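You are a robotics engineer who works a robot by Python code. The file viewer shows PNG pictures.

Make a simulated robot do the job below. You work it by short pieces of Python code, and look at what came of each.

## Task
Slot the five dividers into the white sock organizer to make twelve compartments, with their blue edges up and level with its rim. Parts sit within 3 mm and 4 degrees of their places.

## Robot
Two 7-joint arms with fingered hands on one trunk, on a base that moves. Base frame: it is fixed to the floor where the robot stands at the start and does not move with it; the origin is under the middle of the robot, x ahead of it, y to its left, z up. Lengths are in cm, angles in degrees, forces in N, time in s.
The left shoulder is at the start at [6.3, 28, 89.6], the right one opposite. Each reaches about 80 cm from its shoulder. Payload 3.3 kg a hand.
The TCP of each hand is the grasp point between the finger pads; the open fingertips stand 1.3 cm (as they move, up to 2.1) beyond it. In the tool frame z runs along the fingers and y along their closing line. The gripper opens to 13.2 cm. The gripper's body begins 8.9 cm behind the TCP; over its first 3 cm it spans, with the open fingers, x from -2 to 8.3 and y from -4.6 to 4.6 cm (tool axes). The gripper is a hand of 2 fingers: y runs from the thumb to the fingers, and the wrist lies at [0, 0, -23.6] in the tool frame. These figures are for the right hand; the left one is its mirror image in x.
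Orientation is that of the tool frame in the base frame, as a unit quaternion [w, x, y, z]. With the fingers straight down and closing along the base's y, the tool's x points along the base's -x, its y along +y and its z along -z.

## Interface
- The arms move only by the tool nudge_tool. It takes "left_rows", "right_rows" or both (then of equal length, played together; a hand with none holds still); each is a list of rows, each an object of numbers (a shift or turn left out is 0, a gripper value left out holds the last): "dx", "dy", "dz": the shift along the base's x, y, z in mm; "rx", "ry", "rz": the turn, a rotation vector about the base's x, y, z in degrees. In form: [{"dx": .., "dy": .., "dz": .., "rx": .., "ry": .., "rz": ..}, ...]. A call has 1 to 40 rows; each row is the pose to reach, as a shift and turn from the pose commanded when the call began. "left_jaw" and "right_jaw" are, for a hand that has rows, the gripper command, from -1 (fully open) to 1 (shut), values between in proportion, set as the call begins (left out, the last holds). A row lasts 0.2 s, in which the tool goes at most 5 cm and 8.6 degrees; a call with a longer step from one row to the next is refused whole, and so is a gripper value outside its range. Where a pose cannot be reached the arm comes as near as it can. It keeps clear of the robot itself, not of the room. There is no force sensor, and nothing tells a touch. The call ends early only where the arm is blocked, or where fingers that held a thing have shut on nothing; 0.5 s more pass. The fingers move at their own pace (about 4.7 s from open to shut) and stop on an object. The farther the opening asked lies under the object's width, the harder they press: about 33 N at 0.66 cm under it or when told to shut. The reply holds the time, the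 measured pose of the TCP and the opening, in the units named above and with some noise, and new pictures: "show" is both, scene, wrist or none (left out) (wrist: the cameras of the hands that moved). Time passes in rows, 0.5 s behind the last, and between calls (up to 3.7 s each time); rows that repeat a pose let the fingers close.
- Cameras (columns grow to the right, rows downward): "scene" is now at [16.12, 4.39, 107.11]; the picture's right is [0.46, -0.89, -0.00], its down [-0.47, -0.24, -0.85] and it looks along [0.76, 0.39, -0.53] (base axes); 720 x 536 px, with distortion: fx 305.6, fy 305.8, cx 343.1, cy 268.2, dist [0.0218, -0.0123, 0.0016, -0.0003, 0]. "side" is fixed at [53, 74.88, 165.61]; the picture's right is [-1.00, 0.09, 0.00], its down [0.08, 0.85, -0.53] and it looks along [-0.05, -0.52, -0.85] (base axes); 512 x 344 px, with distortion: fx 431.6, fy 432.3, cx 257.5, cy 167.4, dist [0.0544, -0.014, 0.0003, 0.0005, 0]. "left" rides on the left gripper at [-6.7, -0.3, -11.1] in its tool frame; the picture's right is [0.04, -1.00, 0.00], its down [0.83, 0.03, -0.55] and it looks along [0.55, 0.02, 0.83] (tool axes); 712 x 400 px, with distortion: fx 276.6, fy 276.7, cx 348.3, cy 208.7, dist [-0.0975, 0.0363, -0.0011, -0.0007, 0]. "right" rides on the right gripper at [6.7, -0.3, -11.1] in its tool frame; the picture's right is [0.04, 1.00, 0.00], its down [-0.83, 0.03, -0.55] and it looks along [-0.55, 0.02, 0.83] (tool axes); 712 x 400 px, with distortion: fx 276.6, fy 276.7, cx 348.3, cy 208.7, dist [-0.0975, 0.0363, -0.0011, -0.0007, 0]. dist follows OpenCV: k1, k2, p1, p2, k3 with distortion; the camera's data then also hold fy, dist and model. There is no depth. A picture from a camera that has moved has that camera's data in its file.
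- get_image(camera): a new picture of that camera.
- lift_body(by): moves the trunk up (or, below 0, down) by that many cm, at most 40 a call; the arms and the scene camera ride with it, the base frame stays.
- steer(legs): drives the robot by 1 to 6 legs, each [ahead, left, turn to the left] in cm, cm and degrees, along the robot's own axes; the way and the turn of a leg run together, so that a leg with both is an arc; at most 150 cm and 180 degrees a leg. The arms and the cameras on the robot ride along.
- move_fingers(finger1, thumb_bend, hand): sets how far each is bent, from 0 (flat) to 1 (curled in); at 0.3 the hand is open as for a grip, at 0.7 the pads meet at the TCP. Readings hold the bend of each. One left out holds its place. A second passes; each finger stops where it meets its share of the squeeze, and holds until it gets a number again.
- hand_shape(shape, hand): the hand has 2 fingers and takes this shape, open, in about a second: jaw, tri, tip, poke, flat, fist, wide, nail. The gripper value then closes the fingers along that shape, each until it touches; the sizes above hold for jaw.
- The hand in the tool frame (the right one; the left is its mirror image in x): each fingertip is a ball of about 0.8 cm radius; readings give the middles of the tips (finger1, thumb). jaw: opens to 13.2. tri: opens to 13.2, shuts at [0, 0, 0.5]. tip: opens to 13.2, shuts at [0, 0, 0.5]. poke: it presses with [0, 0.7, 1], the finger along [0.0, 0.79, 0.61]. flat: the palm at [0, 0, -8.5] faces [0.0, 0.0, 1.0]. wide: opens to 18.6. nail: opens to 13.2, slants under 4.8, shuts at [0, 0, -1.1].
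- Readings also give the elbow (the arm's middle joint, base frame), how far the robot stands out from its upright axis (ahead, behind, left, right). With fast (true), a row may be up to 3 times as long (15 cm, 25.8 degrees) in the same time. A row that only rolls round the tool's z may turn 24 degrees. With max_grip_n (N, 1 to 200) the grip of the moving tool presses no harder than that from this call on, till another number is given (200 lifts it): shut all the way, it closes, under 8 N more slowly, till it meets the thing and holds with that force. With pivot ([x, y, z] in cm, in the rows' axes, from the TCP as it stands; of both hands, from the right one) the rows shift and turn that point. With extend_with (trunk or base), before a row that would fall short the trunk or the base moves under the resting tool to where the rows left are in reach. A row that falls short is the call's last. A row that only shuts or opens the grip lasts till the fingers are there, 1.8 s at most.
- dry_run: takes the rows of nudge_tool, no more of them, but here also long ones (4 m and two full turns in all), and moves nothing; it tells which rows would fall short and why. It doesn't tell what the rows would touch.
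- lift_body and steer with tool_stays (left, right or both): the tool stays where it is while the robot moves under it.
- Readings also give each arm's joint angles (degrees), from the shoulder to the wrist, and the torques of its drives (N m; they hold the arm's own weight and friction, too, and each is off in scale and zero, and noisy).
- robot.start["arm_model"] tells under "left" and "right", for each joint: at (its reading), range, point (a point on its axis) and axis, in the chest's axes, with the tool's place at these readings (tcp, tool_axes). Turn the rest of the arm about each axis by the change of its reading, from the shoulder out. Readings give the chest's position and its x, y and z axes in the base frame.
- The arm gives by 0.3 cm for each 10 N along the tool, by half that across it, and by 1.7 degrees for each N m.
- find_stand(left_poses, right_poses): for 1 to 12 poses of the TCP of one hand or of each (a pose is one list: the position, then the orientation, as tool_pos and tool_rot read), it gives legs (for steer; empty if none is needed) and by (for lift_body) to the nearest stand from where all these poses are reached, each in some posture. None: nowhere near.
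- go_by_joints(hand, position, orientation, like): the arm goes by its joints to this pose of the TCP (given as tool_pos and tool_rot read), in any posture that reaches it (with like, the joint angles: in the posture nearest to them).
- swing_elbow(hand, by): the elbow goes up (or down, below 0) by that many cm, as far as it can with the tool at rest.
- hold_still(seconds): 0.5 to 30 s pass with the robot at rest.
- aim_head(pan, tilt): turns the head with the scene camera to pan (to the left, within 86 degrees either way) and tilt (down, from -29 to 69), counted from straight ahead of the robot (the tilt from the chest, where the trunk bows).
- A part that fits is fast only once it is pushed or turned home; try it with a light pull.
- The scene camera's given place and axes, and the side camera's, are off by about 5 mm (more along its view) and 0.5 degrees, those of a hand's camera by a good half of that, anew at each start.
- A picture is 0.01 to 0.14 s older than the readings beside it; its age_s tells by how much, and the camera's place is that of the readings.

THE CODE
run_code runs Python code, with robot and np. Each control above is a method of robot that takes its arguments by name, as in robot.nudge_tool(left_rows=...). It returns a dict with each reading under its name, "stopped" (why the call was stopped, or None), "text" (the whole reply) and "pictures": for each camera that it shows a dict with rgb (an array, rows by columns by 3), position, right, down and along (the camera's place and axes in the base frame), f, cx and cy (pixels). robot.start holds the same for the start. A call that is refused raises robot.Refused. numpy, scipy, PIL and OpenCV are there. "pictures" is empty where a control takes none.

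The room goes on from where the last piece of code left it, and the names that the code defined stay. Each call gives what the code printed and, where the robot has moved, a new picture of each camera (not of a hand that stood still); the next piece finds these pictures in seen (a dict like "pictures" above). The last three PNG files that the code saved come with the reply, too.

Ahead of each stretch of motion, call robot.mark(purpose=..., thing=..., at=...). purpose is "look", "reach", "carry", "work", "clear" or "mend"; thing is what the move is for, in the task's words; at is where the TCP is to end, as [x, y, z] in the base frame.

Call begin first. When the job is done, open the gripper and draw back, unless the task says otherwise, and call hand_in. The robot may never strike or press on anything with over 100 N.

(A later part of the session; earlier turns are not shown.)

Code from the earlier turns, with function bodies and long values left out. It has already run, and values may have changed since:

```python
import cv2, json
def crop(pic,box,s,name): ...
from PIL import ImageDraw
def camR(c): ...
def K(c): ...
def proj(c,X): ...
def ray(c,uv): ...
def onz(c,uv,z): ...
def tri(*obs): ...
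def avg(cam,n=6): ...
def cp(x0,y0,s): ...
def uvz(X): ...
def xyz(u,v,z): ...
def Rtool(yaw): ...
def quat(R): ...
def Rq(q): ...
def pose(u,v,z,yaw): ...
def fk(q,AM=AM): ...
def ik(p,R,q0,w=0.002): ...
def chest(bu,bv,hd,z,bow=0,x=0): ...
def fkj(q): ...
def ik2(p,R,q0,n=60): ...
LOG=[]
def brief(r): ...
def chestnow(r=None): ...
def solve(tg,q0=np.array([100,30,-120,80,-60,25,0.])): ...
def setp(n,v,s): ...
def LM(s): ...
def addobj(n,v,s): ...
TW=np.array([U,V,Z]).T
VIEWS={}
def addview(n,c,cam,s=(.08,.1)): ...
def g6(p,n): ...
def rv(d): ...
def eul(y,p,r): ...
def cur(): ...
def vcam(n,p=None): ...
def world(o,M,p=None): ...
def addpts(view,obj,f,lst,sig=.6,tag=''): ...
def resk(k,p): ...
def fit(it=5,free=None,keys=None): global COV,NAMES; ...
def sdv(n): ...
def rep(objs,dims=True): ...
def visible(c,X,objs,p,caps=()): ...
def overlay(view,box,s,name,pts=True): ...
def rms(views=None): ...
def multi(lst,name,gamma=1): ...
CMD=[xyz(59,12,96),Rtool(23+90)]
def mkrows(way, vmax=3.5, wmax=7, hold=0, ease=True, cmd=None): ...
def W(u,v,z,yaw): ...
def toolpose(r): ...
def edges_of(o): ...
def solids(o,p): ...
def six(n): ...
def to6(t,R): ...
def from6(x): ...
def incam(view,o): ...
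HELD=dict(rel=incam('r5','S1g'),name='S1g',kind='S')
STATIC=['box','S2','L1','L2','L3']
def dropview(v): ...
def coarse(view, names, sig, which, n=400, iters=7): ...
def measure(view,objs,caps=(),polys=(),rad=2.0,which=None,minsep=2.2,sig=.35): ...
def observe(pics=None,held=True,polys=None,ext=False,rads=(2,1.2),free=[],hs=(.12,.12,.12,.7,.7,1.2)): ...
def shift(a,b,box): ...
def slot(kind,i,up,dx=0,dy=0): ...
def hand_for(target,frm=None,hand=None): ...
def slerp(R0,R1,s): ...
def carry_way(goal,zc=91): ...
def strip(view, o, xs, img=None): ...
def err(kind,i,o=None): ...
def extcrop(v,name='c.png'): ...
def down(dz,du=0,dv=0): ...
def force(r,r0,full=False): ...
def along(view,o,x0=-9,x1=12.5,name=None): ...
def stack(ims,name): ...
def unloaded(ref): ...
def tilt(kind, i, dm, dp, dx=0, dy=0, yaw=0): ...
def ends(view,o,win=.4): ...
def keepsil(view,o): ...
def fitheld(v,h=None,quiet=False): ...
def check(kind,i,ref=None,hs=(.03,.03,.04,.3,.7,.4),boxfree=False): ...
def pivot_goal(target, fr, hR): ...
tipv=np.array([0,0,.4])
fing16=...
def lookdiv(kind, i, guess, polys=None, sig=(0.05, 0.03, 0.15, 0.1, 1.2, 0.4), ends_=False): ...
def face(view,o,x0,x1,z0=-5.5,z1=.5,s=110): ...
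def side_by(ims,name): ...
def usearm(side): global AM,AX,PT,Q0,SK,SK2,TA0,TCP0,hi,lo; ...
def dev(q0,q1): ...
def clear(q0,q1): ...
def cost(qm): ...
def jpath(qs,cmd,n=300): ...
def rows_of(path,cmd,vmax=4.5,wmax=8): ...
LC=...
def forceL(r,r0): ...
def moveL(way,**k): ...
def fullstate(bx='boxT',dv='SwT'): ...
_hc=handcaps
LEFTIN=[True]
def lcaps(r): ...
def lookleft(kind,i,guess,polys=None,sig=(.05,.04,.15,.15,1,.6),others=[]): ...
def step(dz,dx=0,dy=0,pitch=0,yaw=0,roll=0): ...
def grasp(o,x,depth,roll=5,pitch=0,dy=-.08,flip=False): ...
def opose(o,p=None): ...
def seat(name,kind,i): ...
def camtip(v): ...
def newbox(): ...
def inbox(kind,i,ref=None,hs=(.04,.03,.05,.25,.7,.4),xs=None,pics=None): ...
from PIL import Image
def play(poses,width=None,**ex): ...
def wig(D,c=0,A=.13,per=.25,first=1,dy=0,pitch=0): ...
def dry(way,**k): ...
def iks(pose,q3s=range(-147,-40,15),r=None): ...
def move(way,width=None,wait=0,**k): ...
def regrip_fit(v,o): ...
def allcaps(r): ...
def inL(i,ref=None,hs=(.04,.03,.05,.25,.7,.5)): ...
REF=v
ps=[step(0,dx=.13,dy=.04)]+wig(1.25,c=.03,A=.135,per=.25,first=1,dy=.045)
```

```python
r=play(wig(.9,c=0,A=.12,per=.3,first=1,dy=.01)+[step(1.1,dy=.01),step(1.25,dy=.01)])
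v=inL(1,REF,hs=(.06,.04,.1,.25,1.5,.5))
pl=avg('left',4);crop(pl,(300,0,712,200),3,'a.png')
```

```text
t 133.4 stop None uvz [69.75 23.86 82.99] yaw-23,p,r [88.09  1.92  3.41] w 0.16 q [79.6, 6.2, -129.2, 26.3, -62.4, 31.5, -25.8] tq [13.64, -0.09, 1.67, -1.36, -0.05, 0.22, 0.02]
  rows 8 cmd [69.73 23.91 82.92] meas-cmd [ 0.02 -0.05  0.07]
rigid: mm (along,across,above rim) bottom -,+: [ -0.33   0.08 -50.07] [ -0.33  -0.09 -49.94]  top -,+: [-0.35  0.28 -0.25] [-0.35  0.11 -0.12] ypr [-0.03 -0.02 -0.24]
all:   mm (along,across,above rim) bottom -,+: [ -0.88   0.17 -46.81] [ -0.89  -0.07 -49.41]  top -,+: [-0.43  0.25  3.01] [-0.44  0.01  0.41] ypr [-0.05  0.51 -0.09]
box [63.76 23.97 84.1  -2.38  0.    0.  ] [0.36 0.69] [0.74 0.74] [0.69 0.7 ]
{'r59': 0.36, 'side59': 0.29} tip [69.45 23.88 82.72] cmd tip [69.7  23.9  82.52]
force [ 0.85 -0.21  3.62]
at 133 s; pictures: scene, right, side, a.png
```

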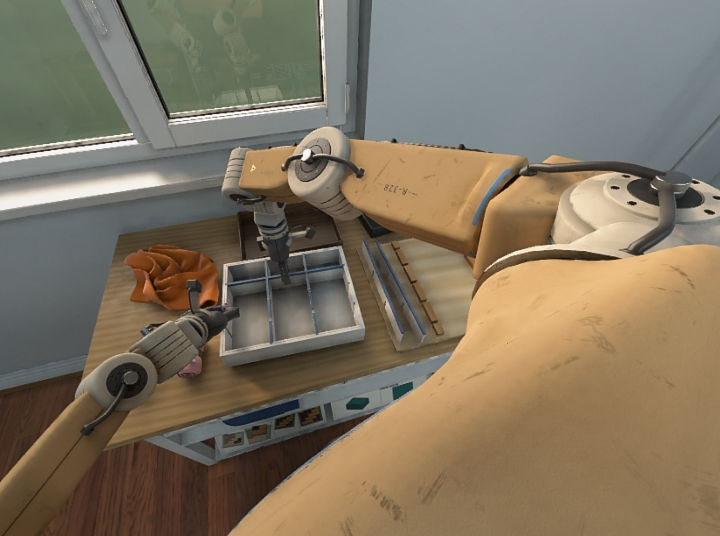

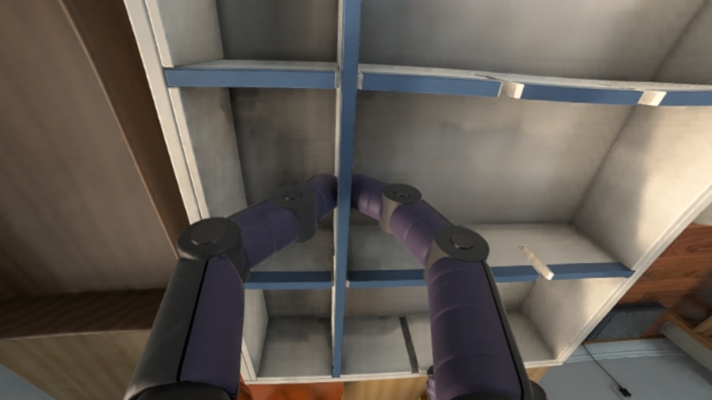

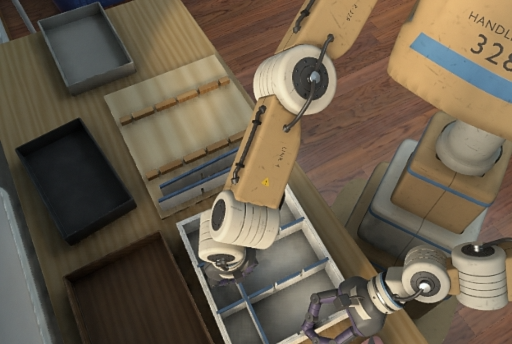

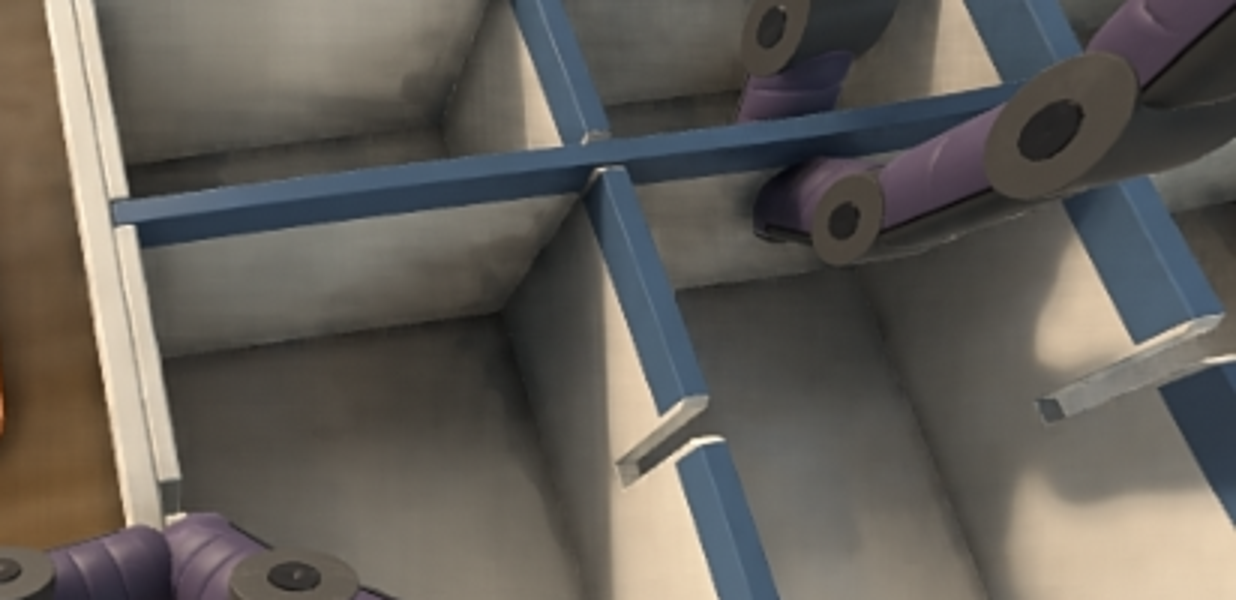

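```python
def allcaps(r):
    t=np.array(r['right_tool_pos']);R=Rq(r['right_tool_rot']);w=t+R@[0,0,-29];e=np.array(r['right_elbow'])
    return _hc(r)+[(w*(1-s)+e*s,7.) for s in np.linspace(0,.45,5)]+(lcaps(r) if LEFTIN[0] else [])
HELD.update(rel=incam('r58','Lh58'),name='Lh58')
v=inL(1,REF,hs=(.04,.04,.05,.25,.5,.5))
overlay('sc'+v[1:],(205,235,375,335),8,'a.png')
for o in('L2','L3'): print(o,g6(cur(),o))
for o,i in(('L3',0),('L2',-1)):
    for pit in (0,4,8):
        G=grasp(o,0,1.3,pitch=pit,roll=4);print(o,pit,'pick');iks(G,[-120,-100]);print(' place');iks(hand_for(slot('L',i,3),opose(o),G),[-120,-100])
```

```text
rigid: mm (along,across,above rim) bottom -,+: [ -0.33   0.07 -50.07] [ -0.33  -0.09 -49.94]  top -,+: [-0.35  0.28 -0.25] [-0.35  0.12 -0.12] ypr [-0.03 -0.02 -0.24]
all:   mm (along,across,above rim) bottom -,+: [  0.03   0.62 -53.2 ] [  0.    -0.3  -49.29]  top -,+: [-0.64  0.92 -3.39] [-0.66 -0.    0.53] ypr [-0.18 -0.77 -0.34]
box [63.75 23.97 84.1  -2.38  0.    0.  ] [0.35 0.68] [0.74 0.74] [0.69 0.69]
{'r60': 0.34, 'sc60': 0.26, 'side60': 0.29} tip [69.45 23.88 82.72] cmd tip [69.7  23.9  82.52]
force [ 0.85 -0.21  3.62]
L2 [60.84 -2.06 84.12  2.57 -0.   -0.01]
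L3 [62.33  1.7  84.12 -0.28 -0.   -0.  ]
L3 0 pick
   [  85.   68. -120.  101.  -52.   -6.   63.] margin 27
   [  71.   70. -100.  100.  -60.   -9.   59.] margin 24
 place
   [  89.   22. -120.   70.  -61.   13.   -5.] margin 23
   [  81.   24. -100.   65.  -75.    2.  -15.] margin 9
L3 4 pick
   [  86.   66. -120.   96.  -54.    0.   61.] margin 27
   [  72.   67. -100.   94.  -62.   -4.   57.] margin 22
 place
   [  88.   17. -120.   63.  -66.   15.   -7.] margin 18
   [  80.   19. -100.   57.  -79.    2.  -18.] margin 5
L3 8 pick
   [  85.   63. -120.   90.  -56.    6.   59.] margin 27
   [  73.   65. -100.   88.  -65.    2.   54.] margin 19
 place
   [  87.   12. -120.   55.  -71.   17.  -11.] margin 13
   [  80.   13. -100.   46.  -83.    2.  -22.] margin 1
L2 0 pick
   [  85.   75. -120.  104.  -52.   -7.   55.] margin 27
   [  69.   77. -100.  103.  -57.   -9.   53.] margin 27
 place
   [  91.   24. -120.   88.  -60.    6.    8.] margin 24
   [  80.   27. -100.   84.  -74.   -4.    1.] margin 10
L2 4 pick
   [  85.   73. -120.   99.  -54.   -1.   54.] margin 27
   [  70.   74. -100.   98.  -61.   -4.   51.] margin 23
 place
   [  91.   20. -120.   83.  -64.    8.    8.] margin 20
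   [  80.   23. -100.   78.  -79.   -3.   -0.] margin 5
L2 8 pick
   [  85.   70. -120.   94.  -57.    5.   52.] margin 27
   [  71.   71. -100.   92.  -64.    1.   49.] margin 20
 place
   [  90.   15. -120.   77.  -68.   11.    6.] margin 16
   [  80.   18. -100.   71.  -83.   -2.   -2.] margin 1
at 133 s; pictures: a.png
```

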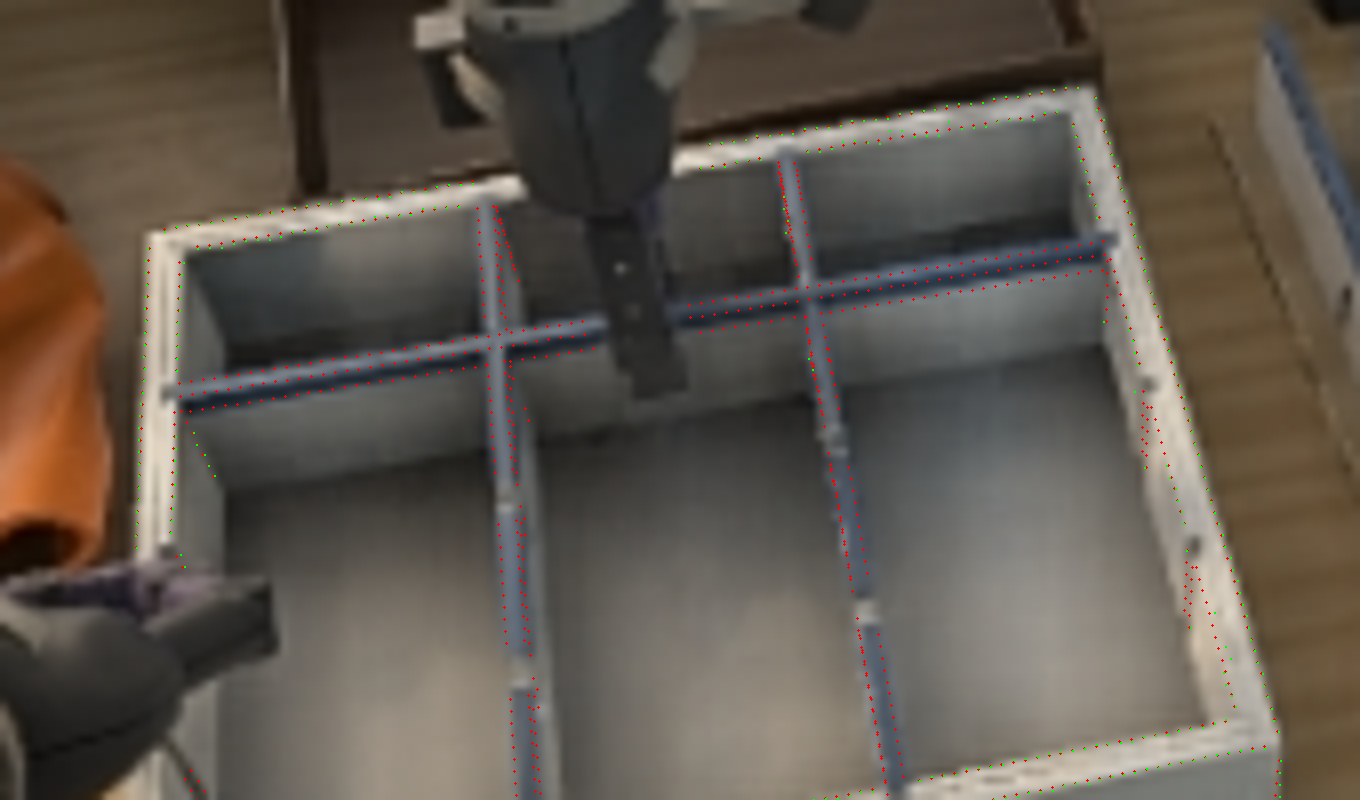

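```python
def toolplane(view,x=0,s=120):
    r=VIEWS[view]['r'];c=vcam(view,{**cur(),**{k:0 for k in six('v'+view)}});t,R=toolpose(r)
    ys=np.arange(-5,5,1/s);zs=np.arange(-3.5,2,1/s);Y,Z=np.meshgrid(ys,zs)
    X=np.c_[np.full(Y.size,x),Y.ravel(),Z.ravel()]@R.T+t;uv=proj(c,X).astype(np.float32).reshape(*Y.shape,2)
    im=Image.fromarray(cv2.remap(np.asarray(c['rgb'],np.float32),uv[...,0],uv[...,1],cv2.INTER_CUBIC).clip(0,255).astype(np.uint8));d=ImageDraw.Draw(im)
    for y in range(-4,5): d.line([((y+5)*s,0),((y+5)*s,im.height)],fill='yellow');d.text(((y+5)*s+3,3),str(y),fill='red')
    for z in range(-3,2): d.line([(0,(z+3.5)*s),(im.width,(z+3.5)*s)],fill='yellow');d.text((3,(z+3.5)*s+3),str(z),fill='red')
    return im
toolplane('r46').save('a.png');toolplane('r46',.95).save('b.png')
crop(VIEWS['side48']['c'],(290,265,390,344),10,'c.png')
```

```text
at 133 s; pictures: a.png, b.png, c.png
```

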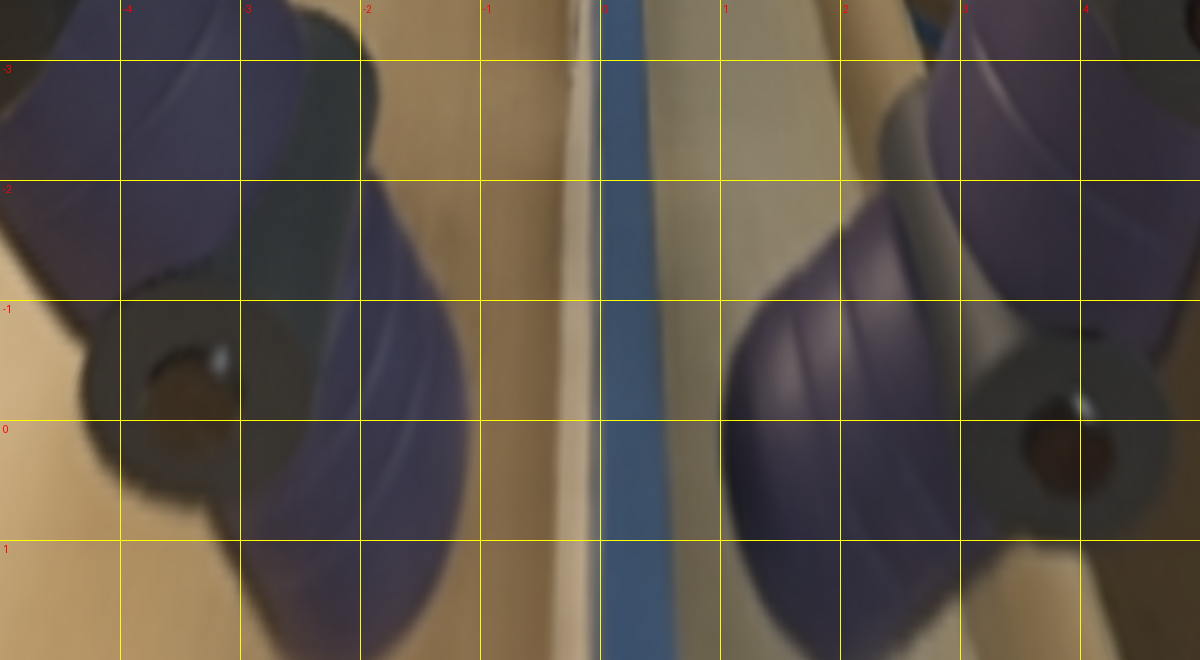

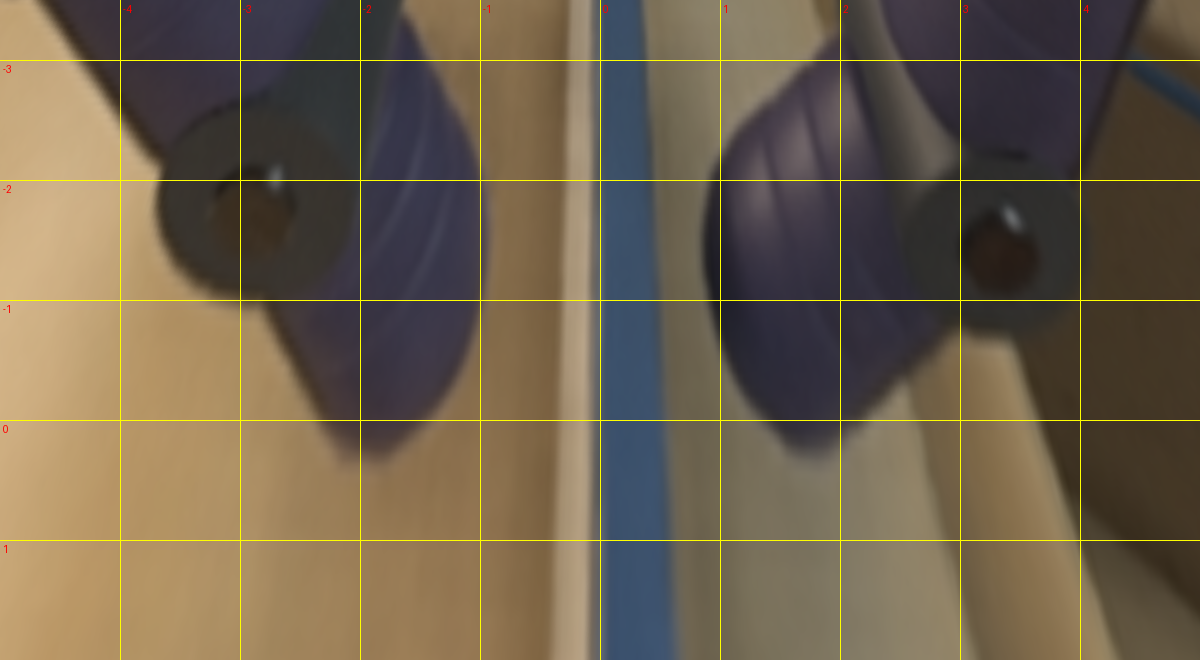

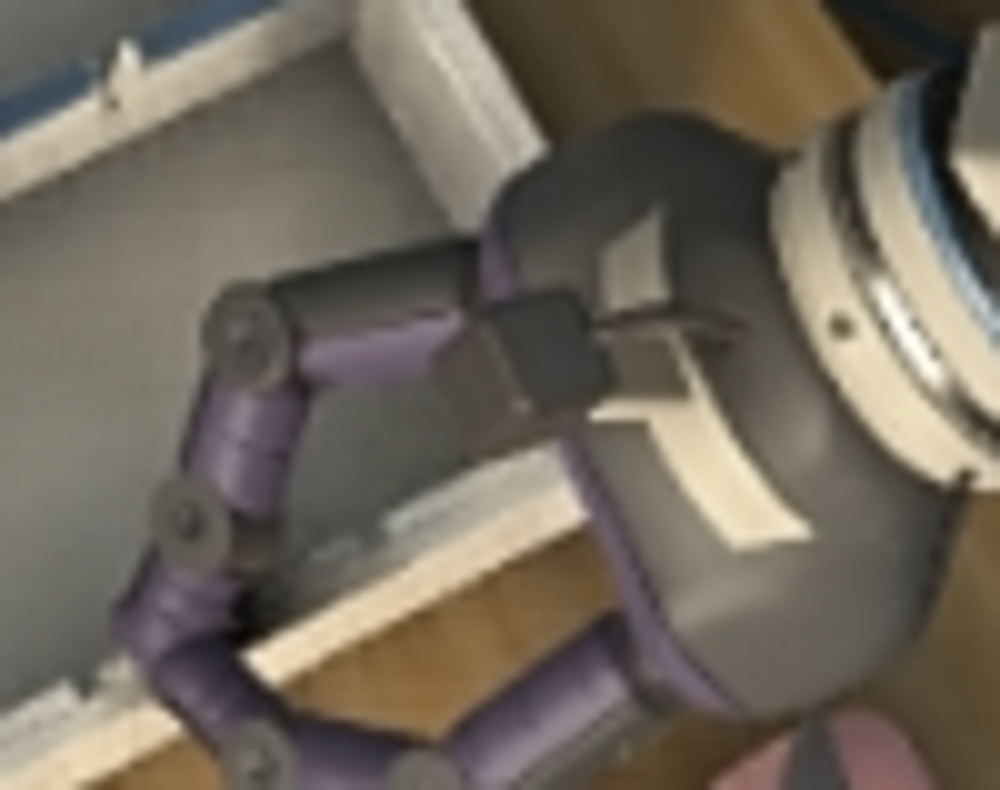

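```python
print('LC',uvz(LC[0]),'left history',[tuple(np.round(uvz(r['left_tool_pos']))) for r in LOG[::8] if 'left_tool_pos' in r])
G=grasp('L2',0,1.1,pitch=2,roll=4.5,dy=-.18); pre=(G[0]+[0,0,2.9],G[1])
wayR=[step(-3.2),(CMD[0]+[0,0,4.8]+(pre[0]-CMD[0])*[.12,.12,0],slerp(CMD[1],pre[1],.1)),(pre[0]+[0,0,1.5]-(pre[0]-CMD[0])*[.1,.1,0],slerp(CMD[1],pre[1],.92)),pre]
rowsR=mkrows(wayR,vmax=3.5,wmax=7.5);print(len(rowsR));print(robot.dry_run(right_rows=rowsR)['text'][:200])
for tgt in [(54,42,95),(53,50,97),(50,54,98)]:
    wayL=[(LC[0]+TW@[-.8,.3,3],LC[1]),(xyz(*tgt),LC[1])]
    print(tgt,robot.dry_run(left_rows=mkrows(wayL,cmd=LC))['text'][:250])
```

```text
LC [62.7  39.38 83.72] left history [(np.float64(12.0), np.float64(48.0), np.float64(140.0)), (np.float64(12.0), np.float64(48.0), np.float64(140.0)), (np.float64(12.0), np.float64(48.0), np.float64(140.0)), (np.float64(12.0), np.float64(48.0), np.float64(140.0)), (np.float64(63.0), np.float64(39.0), np.float64(85.0)), (np.float64(63.0), np.float64(39.0), np.float64(85.0)), (np.float64(63.0), np.float64(39.0), np.float64(85.0)), (np.float64(63.0), np.float64(39.0), np.float64(85.0))]
15
every row is in reach
right fingertips at the last pose, as now bent (base frame): [[56.6, 22.4, 85.9], [57.2, 21.0, 85.9]]
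(54, 42, 95) every row is in reach
left fingertips at the last pose, as now bent (base frame): [[33.1, 59.9, 95.4], [33.5, 59.0, 95.2]]
(53, 50, 97) every row is in reach
left fingertips at the last pose, as now bent (base frame): [[29.1, 66.8, 97.4], [29.5, 66.0, 97.2]]
(50, 54, 98) every row is in reach
left fingertips at the last pose, as now bent (base frame): [[24.7, 69.3, 98.4], [25.2, 68.5, 98.2]]
at 133 s; pictures: scene, side
```

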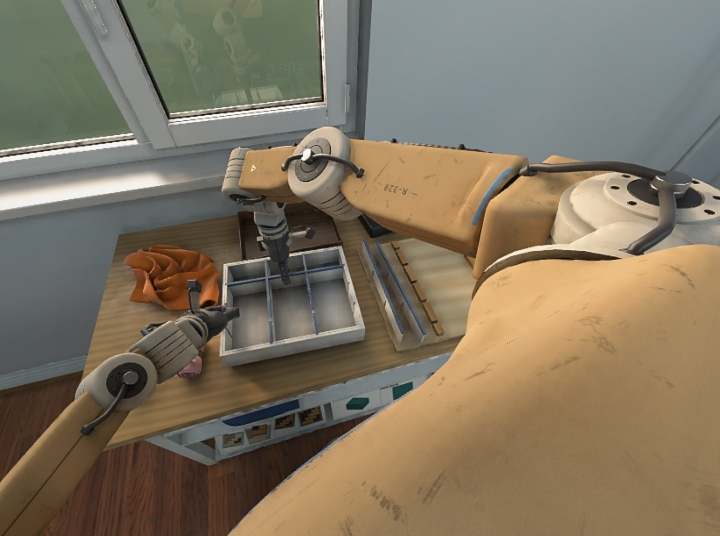

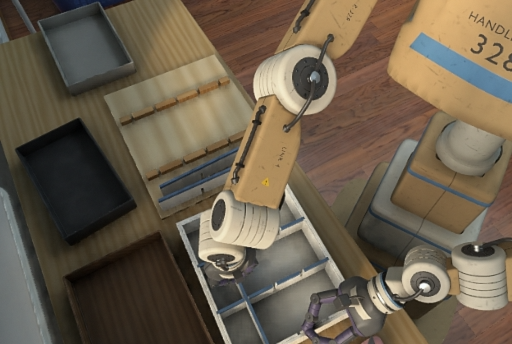

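```python
def both(rowsR,endR,wayL,**k):
    n=len(rowsR);d=sum(np.linalg.norm(b[0]-a[0]) for a,b in zip([LC]+wayL[:-1],wayL))
    rowsL=mkrows(wayL,cmd=LC,vmax=d/(n-2)*1.001);rowsL+=[rowsL[-1]]*(n-len(rowsL))
    r=robot.nudge_tool(right_rows=rowsR,left_rows=rowsL,**k);CMD[:]=[endR[0].copy(),endR[1].copy()];LC[:]=[wayL[-1][0].copy(),wayL[-1][1].copy()];brief(r)
    print('  meas-cmd',uvz(np.array(r['right_tool_pos'])-CMD[0]),'left',uvz(r['left_tool_pos']),'tips',r['right_fingertips'],'chest',r['chest position']);return r
robot.mark(purpose='clear',thing='first long divider and organizer rim',at=[float(x) for x in CMD[0]])
r=both([dict(dx=0.)]*4,tuple(CMD),[(LC[0]+[0,0,3.],LC[1])],right_jaw=float(1-2*1.4/13.2))
seat('Lin1','L',1)
robot.mark(purpose='reach',thing='second long divider',at=[float(x) for x in G[0]])
r=both(rowsR,pre,[(LC[0]+TW@[-1,1,3],LC[1]),(xyz(50,54,98),LC[1])],left_jaw=.2);LEFTIN[0]=False
newbox()
for o in('L2','L3'):
    x=g6(cur(),o);addobj(o+'b',x,[.15,.15,.05,.3,.05,.1]);STATIC[STATIC.index(o)]=o+'b'
v=observe(held=False,polys=fing16,ext=True,free=six('L2b')+six('L3b'));print(g6(cur(),'L2b'),g6(cur(),'L3b'),'tip',camtip(v)@TW,'cmd tip',(CMD[0]+CMD[1]@tipv)@TW)
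overlay(v,(0,0,712,400),2,'a.png')
```

```text
t 135.3 stop None uvz [69.76 23.83 82.82] yaw-23,p,r [88.09  1.89  3.57] w 1.45 q [79.4, 6.3, -128.8, 26.5, -62.5, 31.0, -25.8] tq [15.88, 0.61, 1.52, -2.16, -0.16, -0.1, -0.04]
  meas-cmd [ 0.03 -0.09 -0.1 ] left [62.57 39.46 86.91] tips [[0.04, 1.52, 0.57], [0.05, -1.6, 0.49]] chest [3.12, 26.57, 127.87]
t 140.0 stop None uvz [60.87 -2.36 86.33] yaw-23,p,r [2.53 1.91 4.55] w 1.45 q [75.4, 78.9, -99.8, 104.9, -64.2, -4.8, 53.3] tq [7.03, 2.78, 4.98, 0.06, 0.01, 0.13, -0.07]
  meas-cmd [-0.   -0.09  0.01] left [49.87 53.91 98.4 ] tips [[0.04, 1.52, 0.57], [0.05, -1.6, 0.49]] chest [3.19, 26.49, 127.87]
coarse [0.65 0.67]
vr61 [ 0.06 -0.02 -0.01  0.01  0.1  -0.02]
vsc61 [-0.02  0.13  0.   -0.07 -0.05 -0.09]
vside61 [-0.  0. -0.  0.  0. -0.]
{('r61', 'box61'): (775, 0.16), ('r61', 'L2b'): (395, 0.16), ('r61', 'L3b'): (619, 0.15), ('r61', 'Sin1'): (152, 0.15), ('r61', 'Sin2'): (511, 0.15), ('r61', 'Lin1'): (346, 0.15), ('sc61', 'box61'): (628, 0.16), ('sc61', 'L2b'): (59, 0.19), ('sc61', 'L3b'): (62, 0.13), ('sc61', 'Sin1'): (28, 0.37), ('sc61', 'Sin2'): (56, 0.58), ('sc61', 'Lin1'): (2, 0.15), ('side61', 'box61'): (701, 0.3), ('side61', 'L2b'): (43, 0.18), ('side61', 'L3b'): (86, 0.15), ('side61', 'Sin1'): (64, 0.15), ('side61', 'Sin2'): (60, 0.15), ('side61', 'Lin1'): (246, 0.29)}
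[60.85 -2.05 84.11  2.48  0.02 -0.11] [62.35  1.71 84.13 -0.33  0.03 -0.02] tip [60.85 -2.2  86.06] cmd tip [60.85 -2.24 85.92]
at 140 s; pictures: scene, right, left, side, a.png
```

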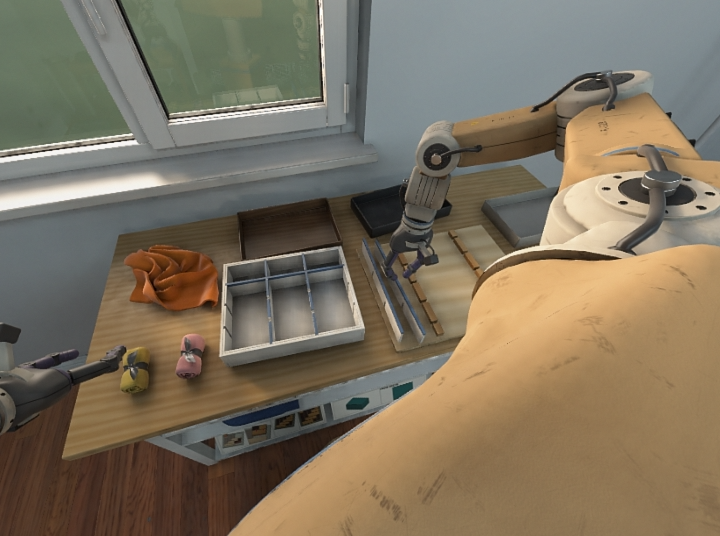

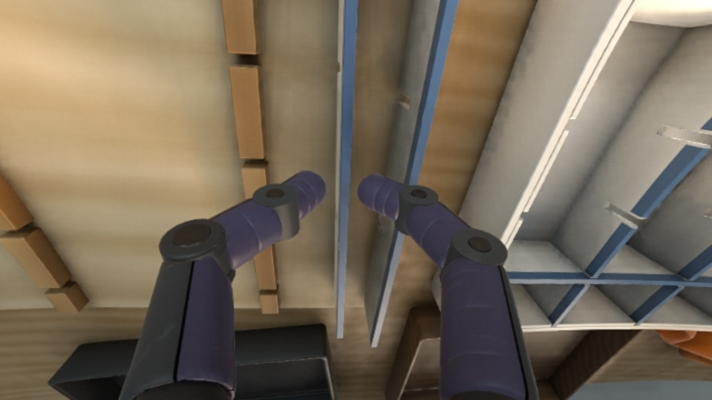

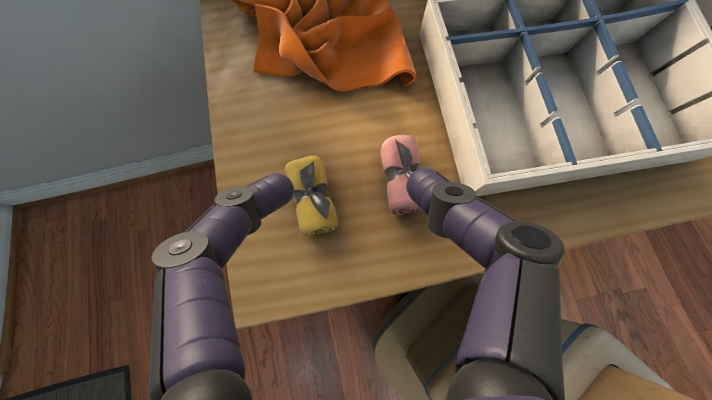

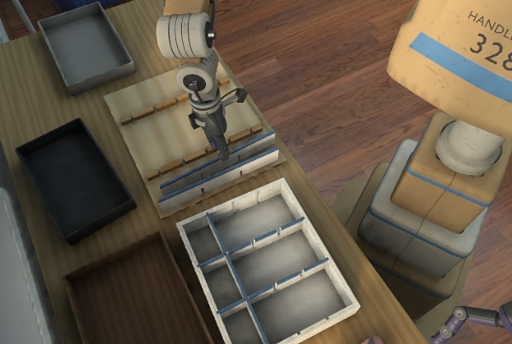

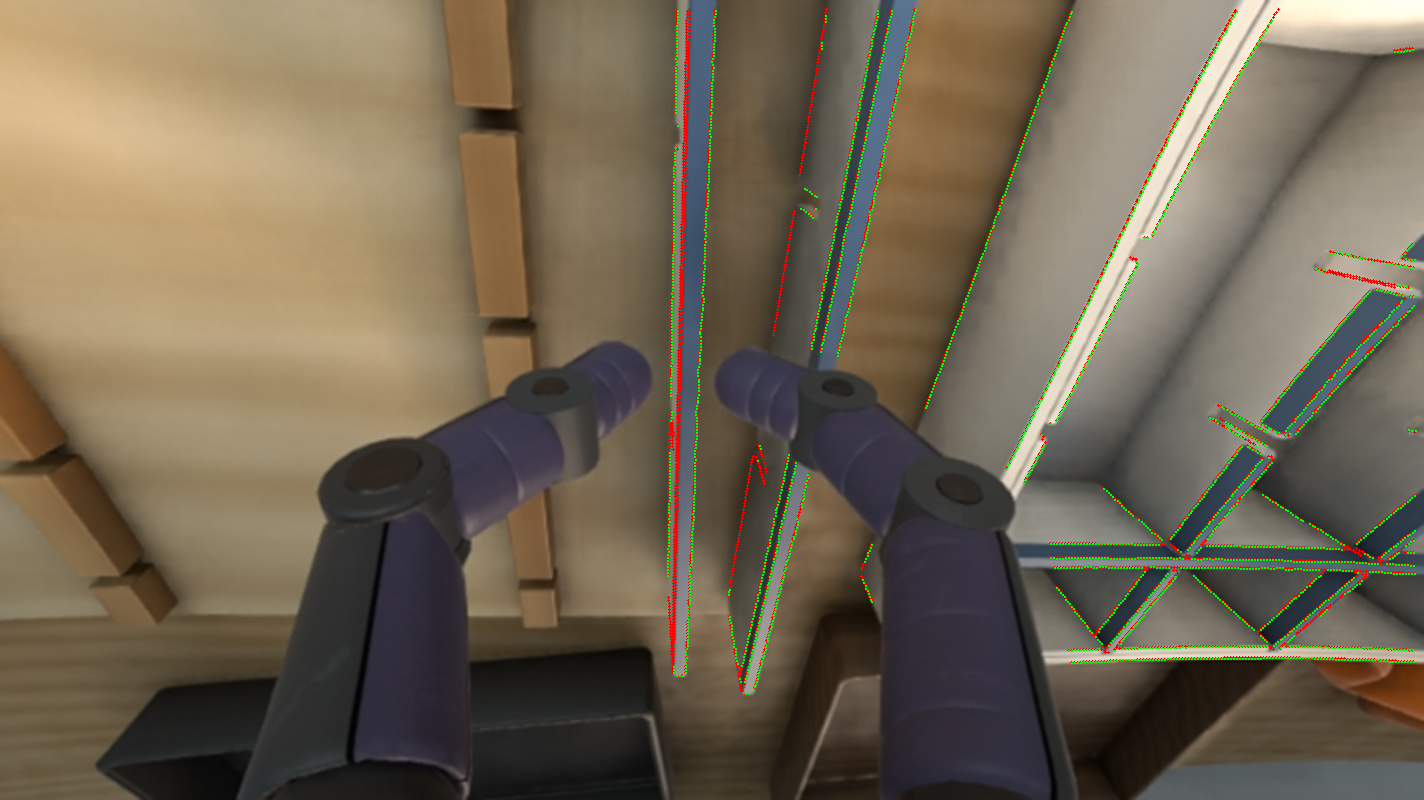

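```python
r=move([(CMD[0]-[0,0,3.05],CMD[1])],vmax=1.2)
v=observe(held=False,polys=fing16);print('tip',camtip(v)@TW); rel0=incam(v,'L2b'); vpre=v
```

```text
t 141.3 stop None uvz [60.89 -2.27 83.19] yaw-23,p,r [2.76 2.04 4.46] w 1.45 q [70.6, 76.0, -101.5, 100.7, -58.0, -5.9, 51.4] tq [6.58, 3.57, 4.49, 0.67, 0.15, -0.03, 0.01]
  rows 5 cmd [60.87 -2.27 83.27] meas-cmd [ 0.03 -0.01 -0.08] tips [[0.04, 1.52, 0.57], [0.05, -1.6, 0.49]] chest [3.19, 26.49, 127.87]
coarse [0.59 0.69]
vr62 [-0.    0.09  0.05 -0.06  0.14 -0.11]
{('r62', 'box61'): (843, 0.29), ('r62', 'L2b'): (433, 0.15), ('r62', 'L3b'): (691, 0.15), ('r62', 'Sin1'): (76, 0.15), ('r62', 'Sin2'): (391, 0.15), ('r62', 'Lin1'): (354, 0.15)}
tip [60.86 -2.1  82.91]
at 141 s; pictures: scene, right, side
```

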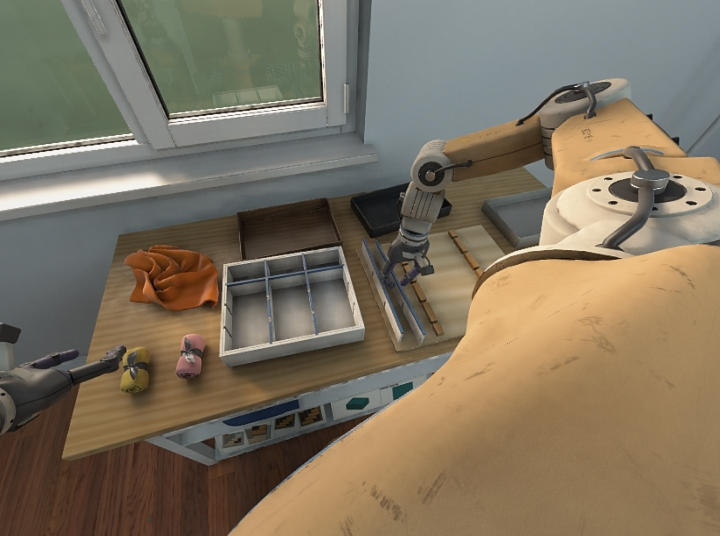

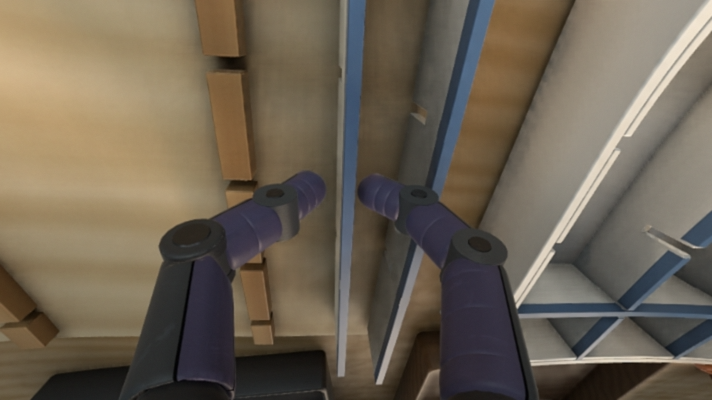

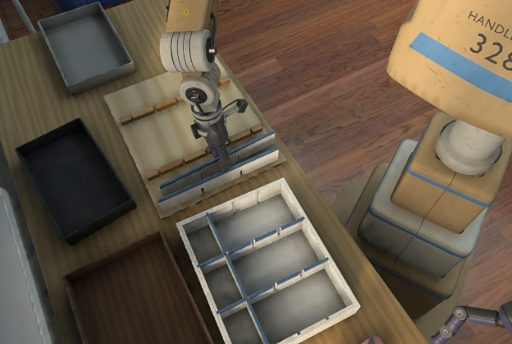

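```python
r=move([tuple(CMD)],width=0,max_grip_n=25)
STATIC.remove('L2b');HELD.update(rel=rel0,kind='L')
v=observe(hs=(.05,.08,.03,.4,.1,1.2));regrip_fit(v,'L2b')
goal=hand_for(slot('L',0,5.75));way=carry_way(goal,zc=91.2);print(uvz(goal[0]));print(robot.dry_run(right_rows=mkrows(way+[hand_for(slot('L',0,-.3))]))['text'][:200])
```

```text
t 142.7 stop None uvz [60.89 -2.28 83.19] yaw-23,p,r [2.54 2.05 4.46] w 0.1 q [70.6, 76.0, -101.5, 100.8, -57.9, -5.9, 51.4] tq [7.07, 3.18, 4.5, 0.52, 0.05, 0.04, 0.02]
  rows 1 cmd [60.87 -2.27 83.27] meas-cmd [ 0.02 -0.02 -0.08] tips [[0.03, 0.89, 0.53], [-0.06, -0.61, 0.46]] chest [3.19, 26.48, 127.87]
coarse [0.59 0.72]
coarse [0.61 0.65]
Lh63 [60.85 -2.09 84.1   2.44 -0.28  0.51] +- [0.03 0.01 0.12 0.05 0.48 0.11]
in hand [-0.16  0.31  0.89] [ 0.25 -2.38 -3.87]
vr63 [-0.01  0.09  0.05 -0.05  0.16 -0.1 ]
{('r63', 'box61'): (905, 0.29), ('r63', 'L3b'): (696, 0.15), ('r63', 'Sin1'): (78, 0.15), ('r63', 'Sin2'): (396, 0.15), ('r63', 'Lin1'): (382, 0.15), ('r63', 'Lh63'): (399, 0.16)}
[60.86 -2.09 84.15  2.46 -0.01  0.56]
{('r63', 'box61'): (905, 0.29), ('r63', 'L3b'): (696, 0.15), ('r63', 'Sin1'): (78, 0.15), ('r63', 'Sin2'): (396, 0.15), ('r63', 'Lin1'): (382, 0.15), ('r63', 'Lh63'): (399, 0.15)}
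[63.94 23.96 88.97]
every row is in reach
right fingertips at the last pose, as now bent (base frame): [[48.6, 46.7, 82.5], [50.0, 47.2, 82.5]]
at 143 s; pictures: scene, right, side
```

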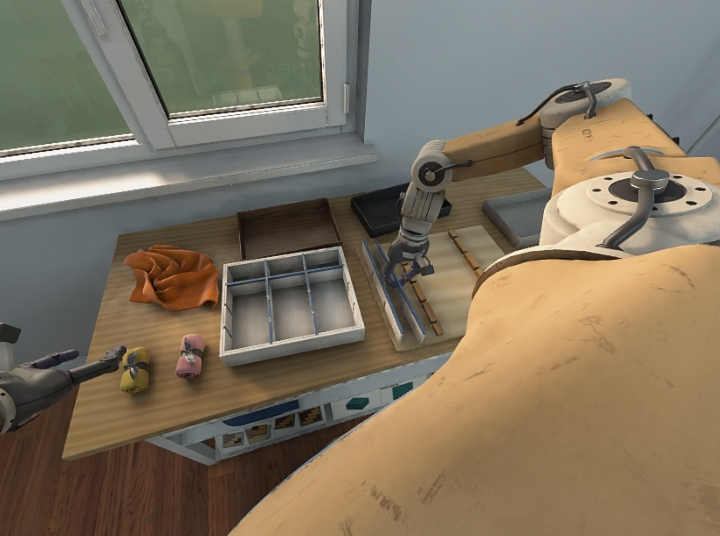

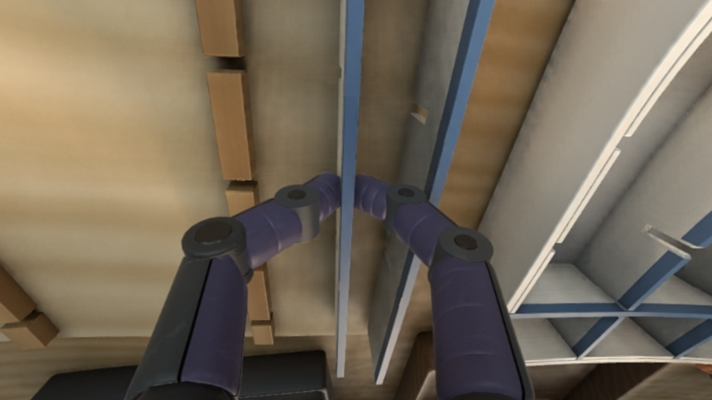

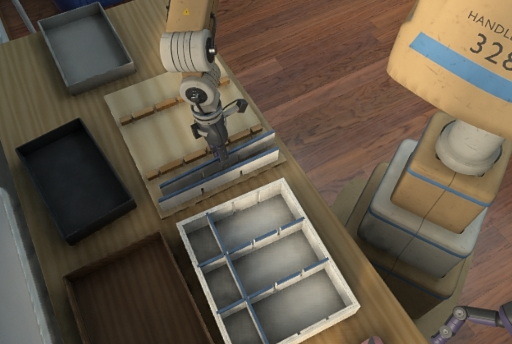

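```python
robot.mark(purpose='carry',thing='second long divider',at=[float(x) for x in hand_for(slot('L',0,0))[0]])
r=move(way)
v=inL(0,hs=(.05,.05,.08,.3,1,1.2));v=inL(0)
overlay(v,(0,0,712,400),2,'a.png');strip(v,HELD['name'],[(-7,-5.5),(-4,-2),(5.5,8),(9,11),(12,14)]).resize((840,533)).save('b.png')
```

```text
t 147.2 stop None uvz [64.05 23.96 89.06] yaw-23,p,r [87.68  1.94  3.81] w 0.12 q [90.3, 22.6, -114.2, 70.2, -69.2, 11.2, -7.0] tq [15.49, 0.26, 4.49, -0.85, -0.06, 0.02, 0.03]
  rows 17 cmd [63.94 23.96 88.97] meas-cmd [ 0.12 -0.    0.09] tips [[0.03, 0.89, 0.53], [-0.06, -0.61, 0.46]] chest [3.05, 26.61, 128.28]
rigid: mm (along,across,above rim) bottom -,+: [0.5  0.8  7.86] [0.5  0.29 8.26]  top -,+: [ 0.44  0.79 57.68] [ 0.44  0.28 58.08] ypr [-0.1  -0.08  0.02]
all:   mm (along,across,above rim) bottom -,+: [0.37 0.61 8.16] [0.37 0.22 8.21]  top -,+: [ 0.36  0.58 57.98] [ 0.36  0.2  58.03] ypr [-0.08 -0.01  0.03]
box [63.76 23.97 84.1  -2.35  0.    0.  ] [0.61 0.74] [0.8 0.8] [0.88 0.91]
{'r64': 0.16, 'sc64': 0.17, 'side64': 0.29} tip [63.72 24.01 88.65] cmd tip [63.91 23.95 88.57]
rigid: mm (along,across,above rim) bottom -,+: [0.37 0.61 8.15] [0.37 0.22 8.21]  top -,+: [ 0.36  0.59 57.98] [ 0.36  0.2  58.03] ypr [-0.08 -0.01  0.02]
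all:   mm (along,across,above rim) bottom -,+: [0.37 0.62 8.19] [0.37 0.23 8.2 ]  top -,+: [ 0.37  0.59 58.01] [ 0.37  0.21 58.02] ypr [-0.08 -0.    0.03]
box [63.75 23.97 84.1  -2.35  0.    0.  ] [0.61 0.73] [0.8 0.8] [0.9  0.91]
{'r65': 0.16, 'sc65': 0.16, 'side65': 0.15} tip [63.72 24.01 88.64] cmd tip [63.91 23.95 88.57]
at 147 s; pictures: scene, right, side, a.png, b.png
```

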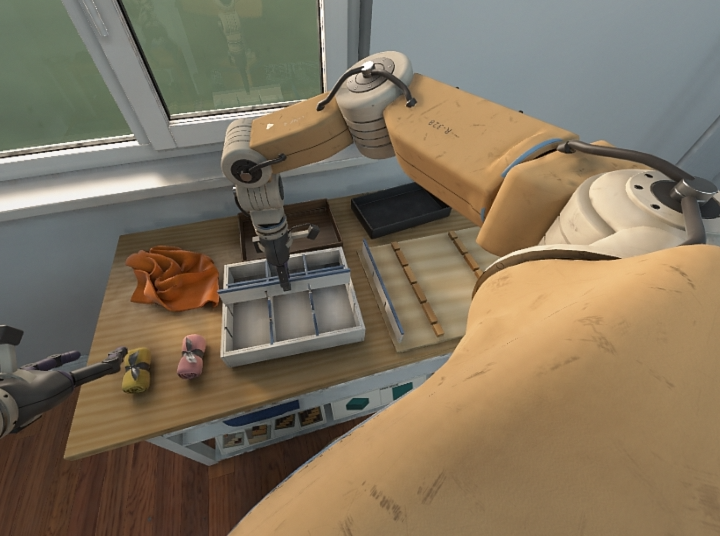

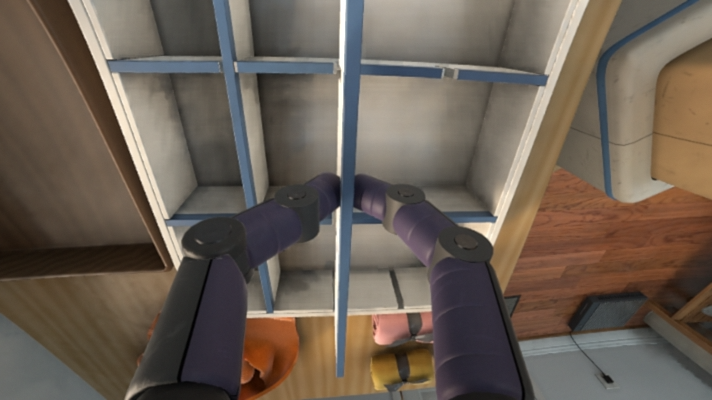

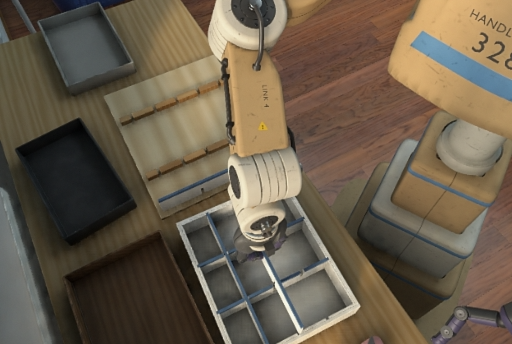

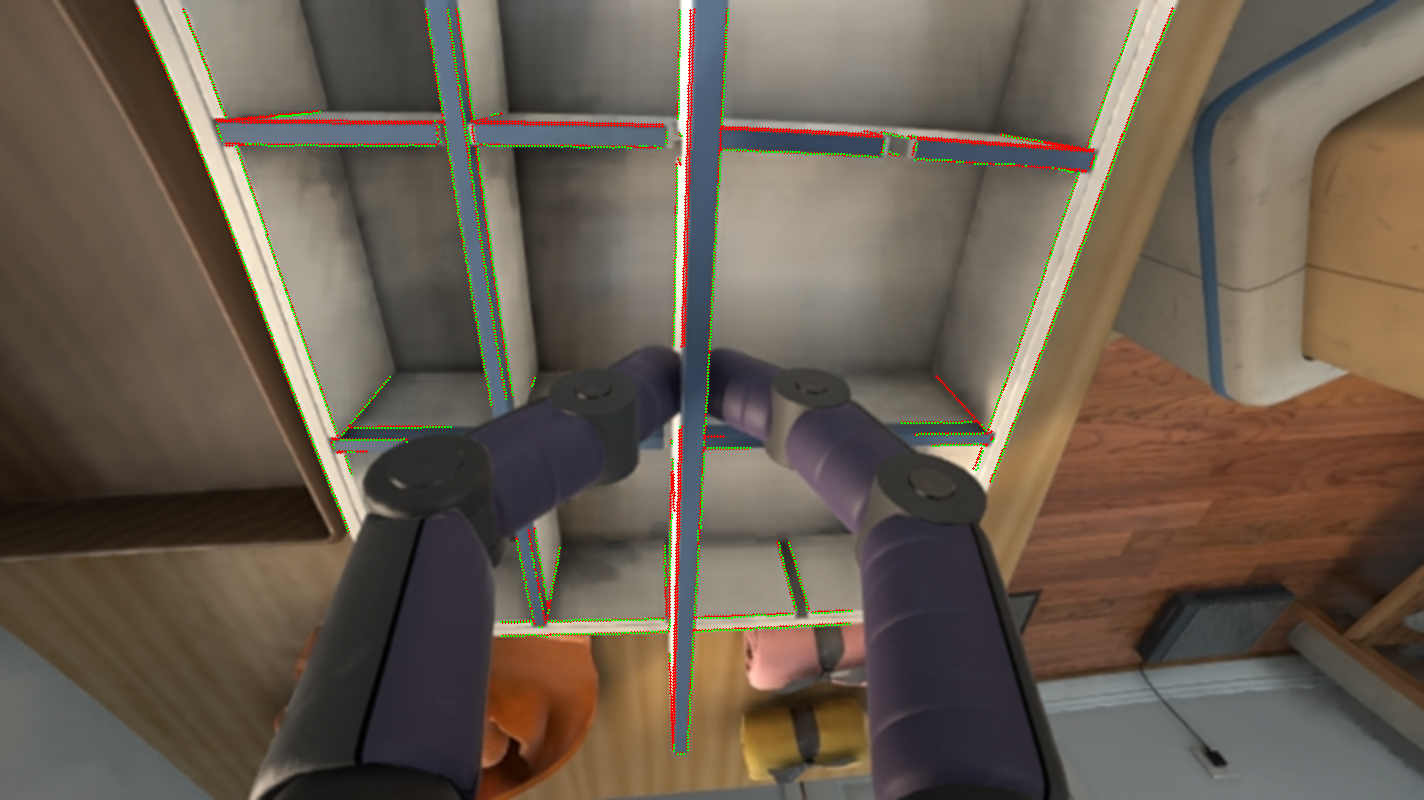

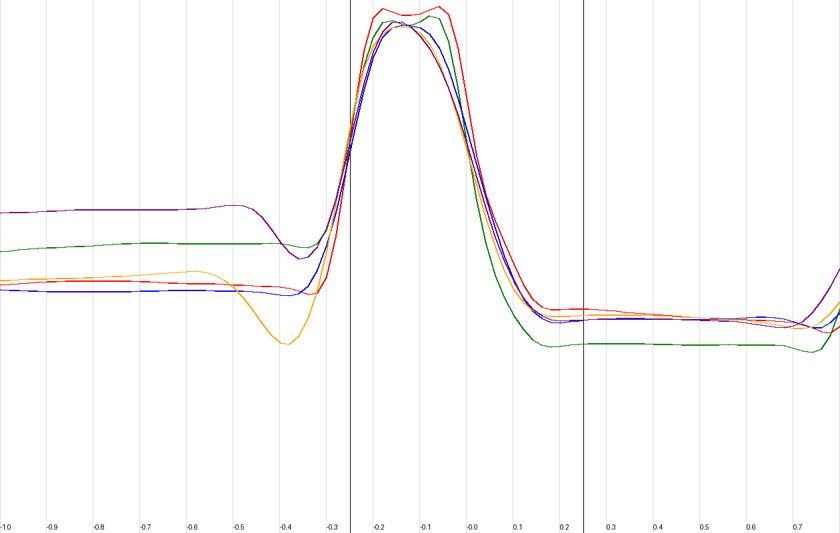

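```python
t0_,R0_=slot('L',0,0);REF=v
robot.mark(purpose='work',thing='second long divider',at=[float(x) for x in step(5.9)[0]])
r=move([step(.45,dx=-.035,dy=-.05),step(1.13,dx=-.035,dy=-.05)],vmax=.35)
v=inL(0,REF,hs=(.04,.04,.1,.25,1.2,.5))
```

```text
t 148.8 stop None uvz [63.93 23.85 87.73] yaw-23,p,r [87.68  1.94  3.81] w 0.13 q [88.8, 22.3, -114.7, 68.9, -67.9, 10.8, -7.7] tq [14.77, -0.53, 4.21, -0.83, -0.05, 0.03, -0.02]
  rows 6 cmd [63.99 23.92 87.84] meas-cmd [-0.06 -0.08 -0.11] tips [[0.01, 0.93, 0.35], [-0.06, -0.61, 0.46]] chest [3.05, 26.62, 128.28]
rigid: mm (along,across,above rim) bottom -,+: [-1.03  0.15 -4.  ] [-1.03 -0.14 -3.67]  top -,+: [-1.09  0.14 45.82] [-1.09 -0.15 46.15] ypr [-0.06 -0.06  0.02]
all:   mm (along,across,above rim) bottom -,+: [-1.11  0.16 -3.55] [-1.11 -0.05 -3.65]  top -,+: [-1.1   0.04 46.27] [-1.1  -0.17 46.18] ypr [-0.04  0.02  0.14]
box [63.76 23.97 84.1  -2.36  0.    0.  ] [0.46 0.69] [0.71 0.72] [0.88 0.89]
{'r66': 0.16, 'sc66': 0.16, 'side66': 0.29} tip [63.75 23.87 87.44] cmd tip [63.96 23.91 87.44]
force [ 0.16 -0.04  1.6 ]
at 149 s; pictures: scene, right, side
```

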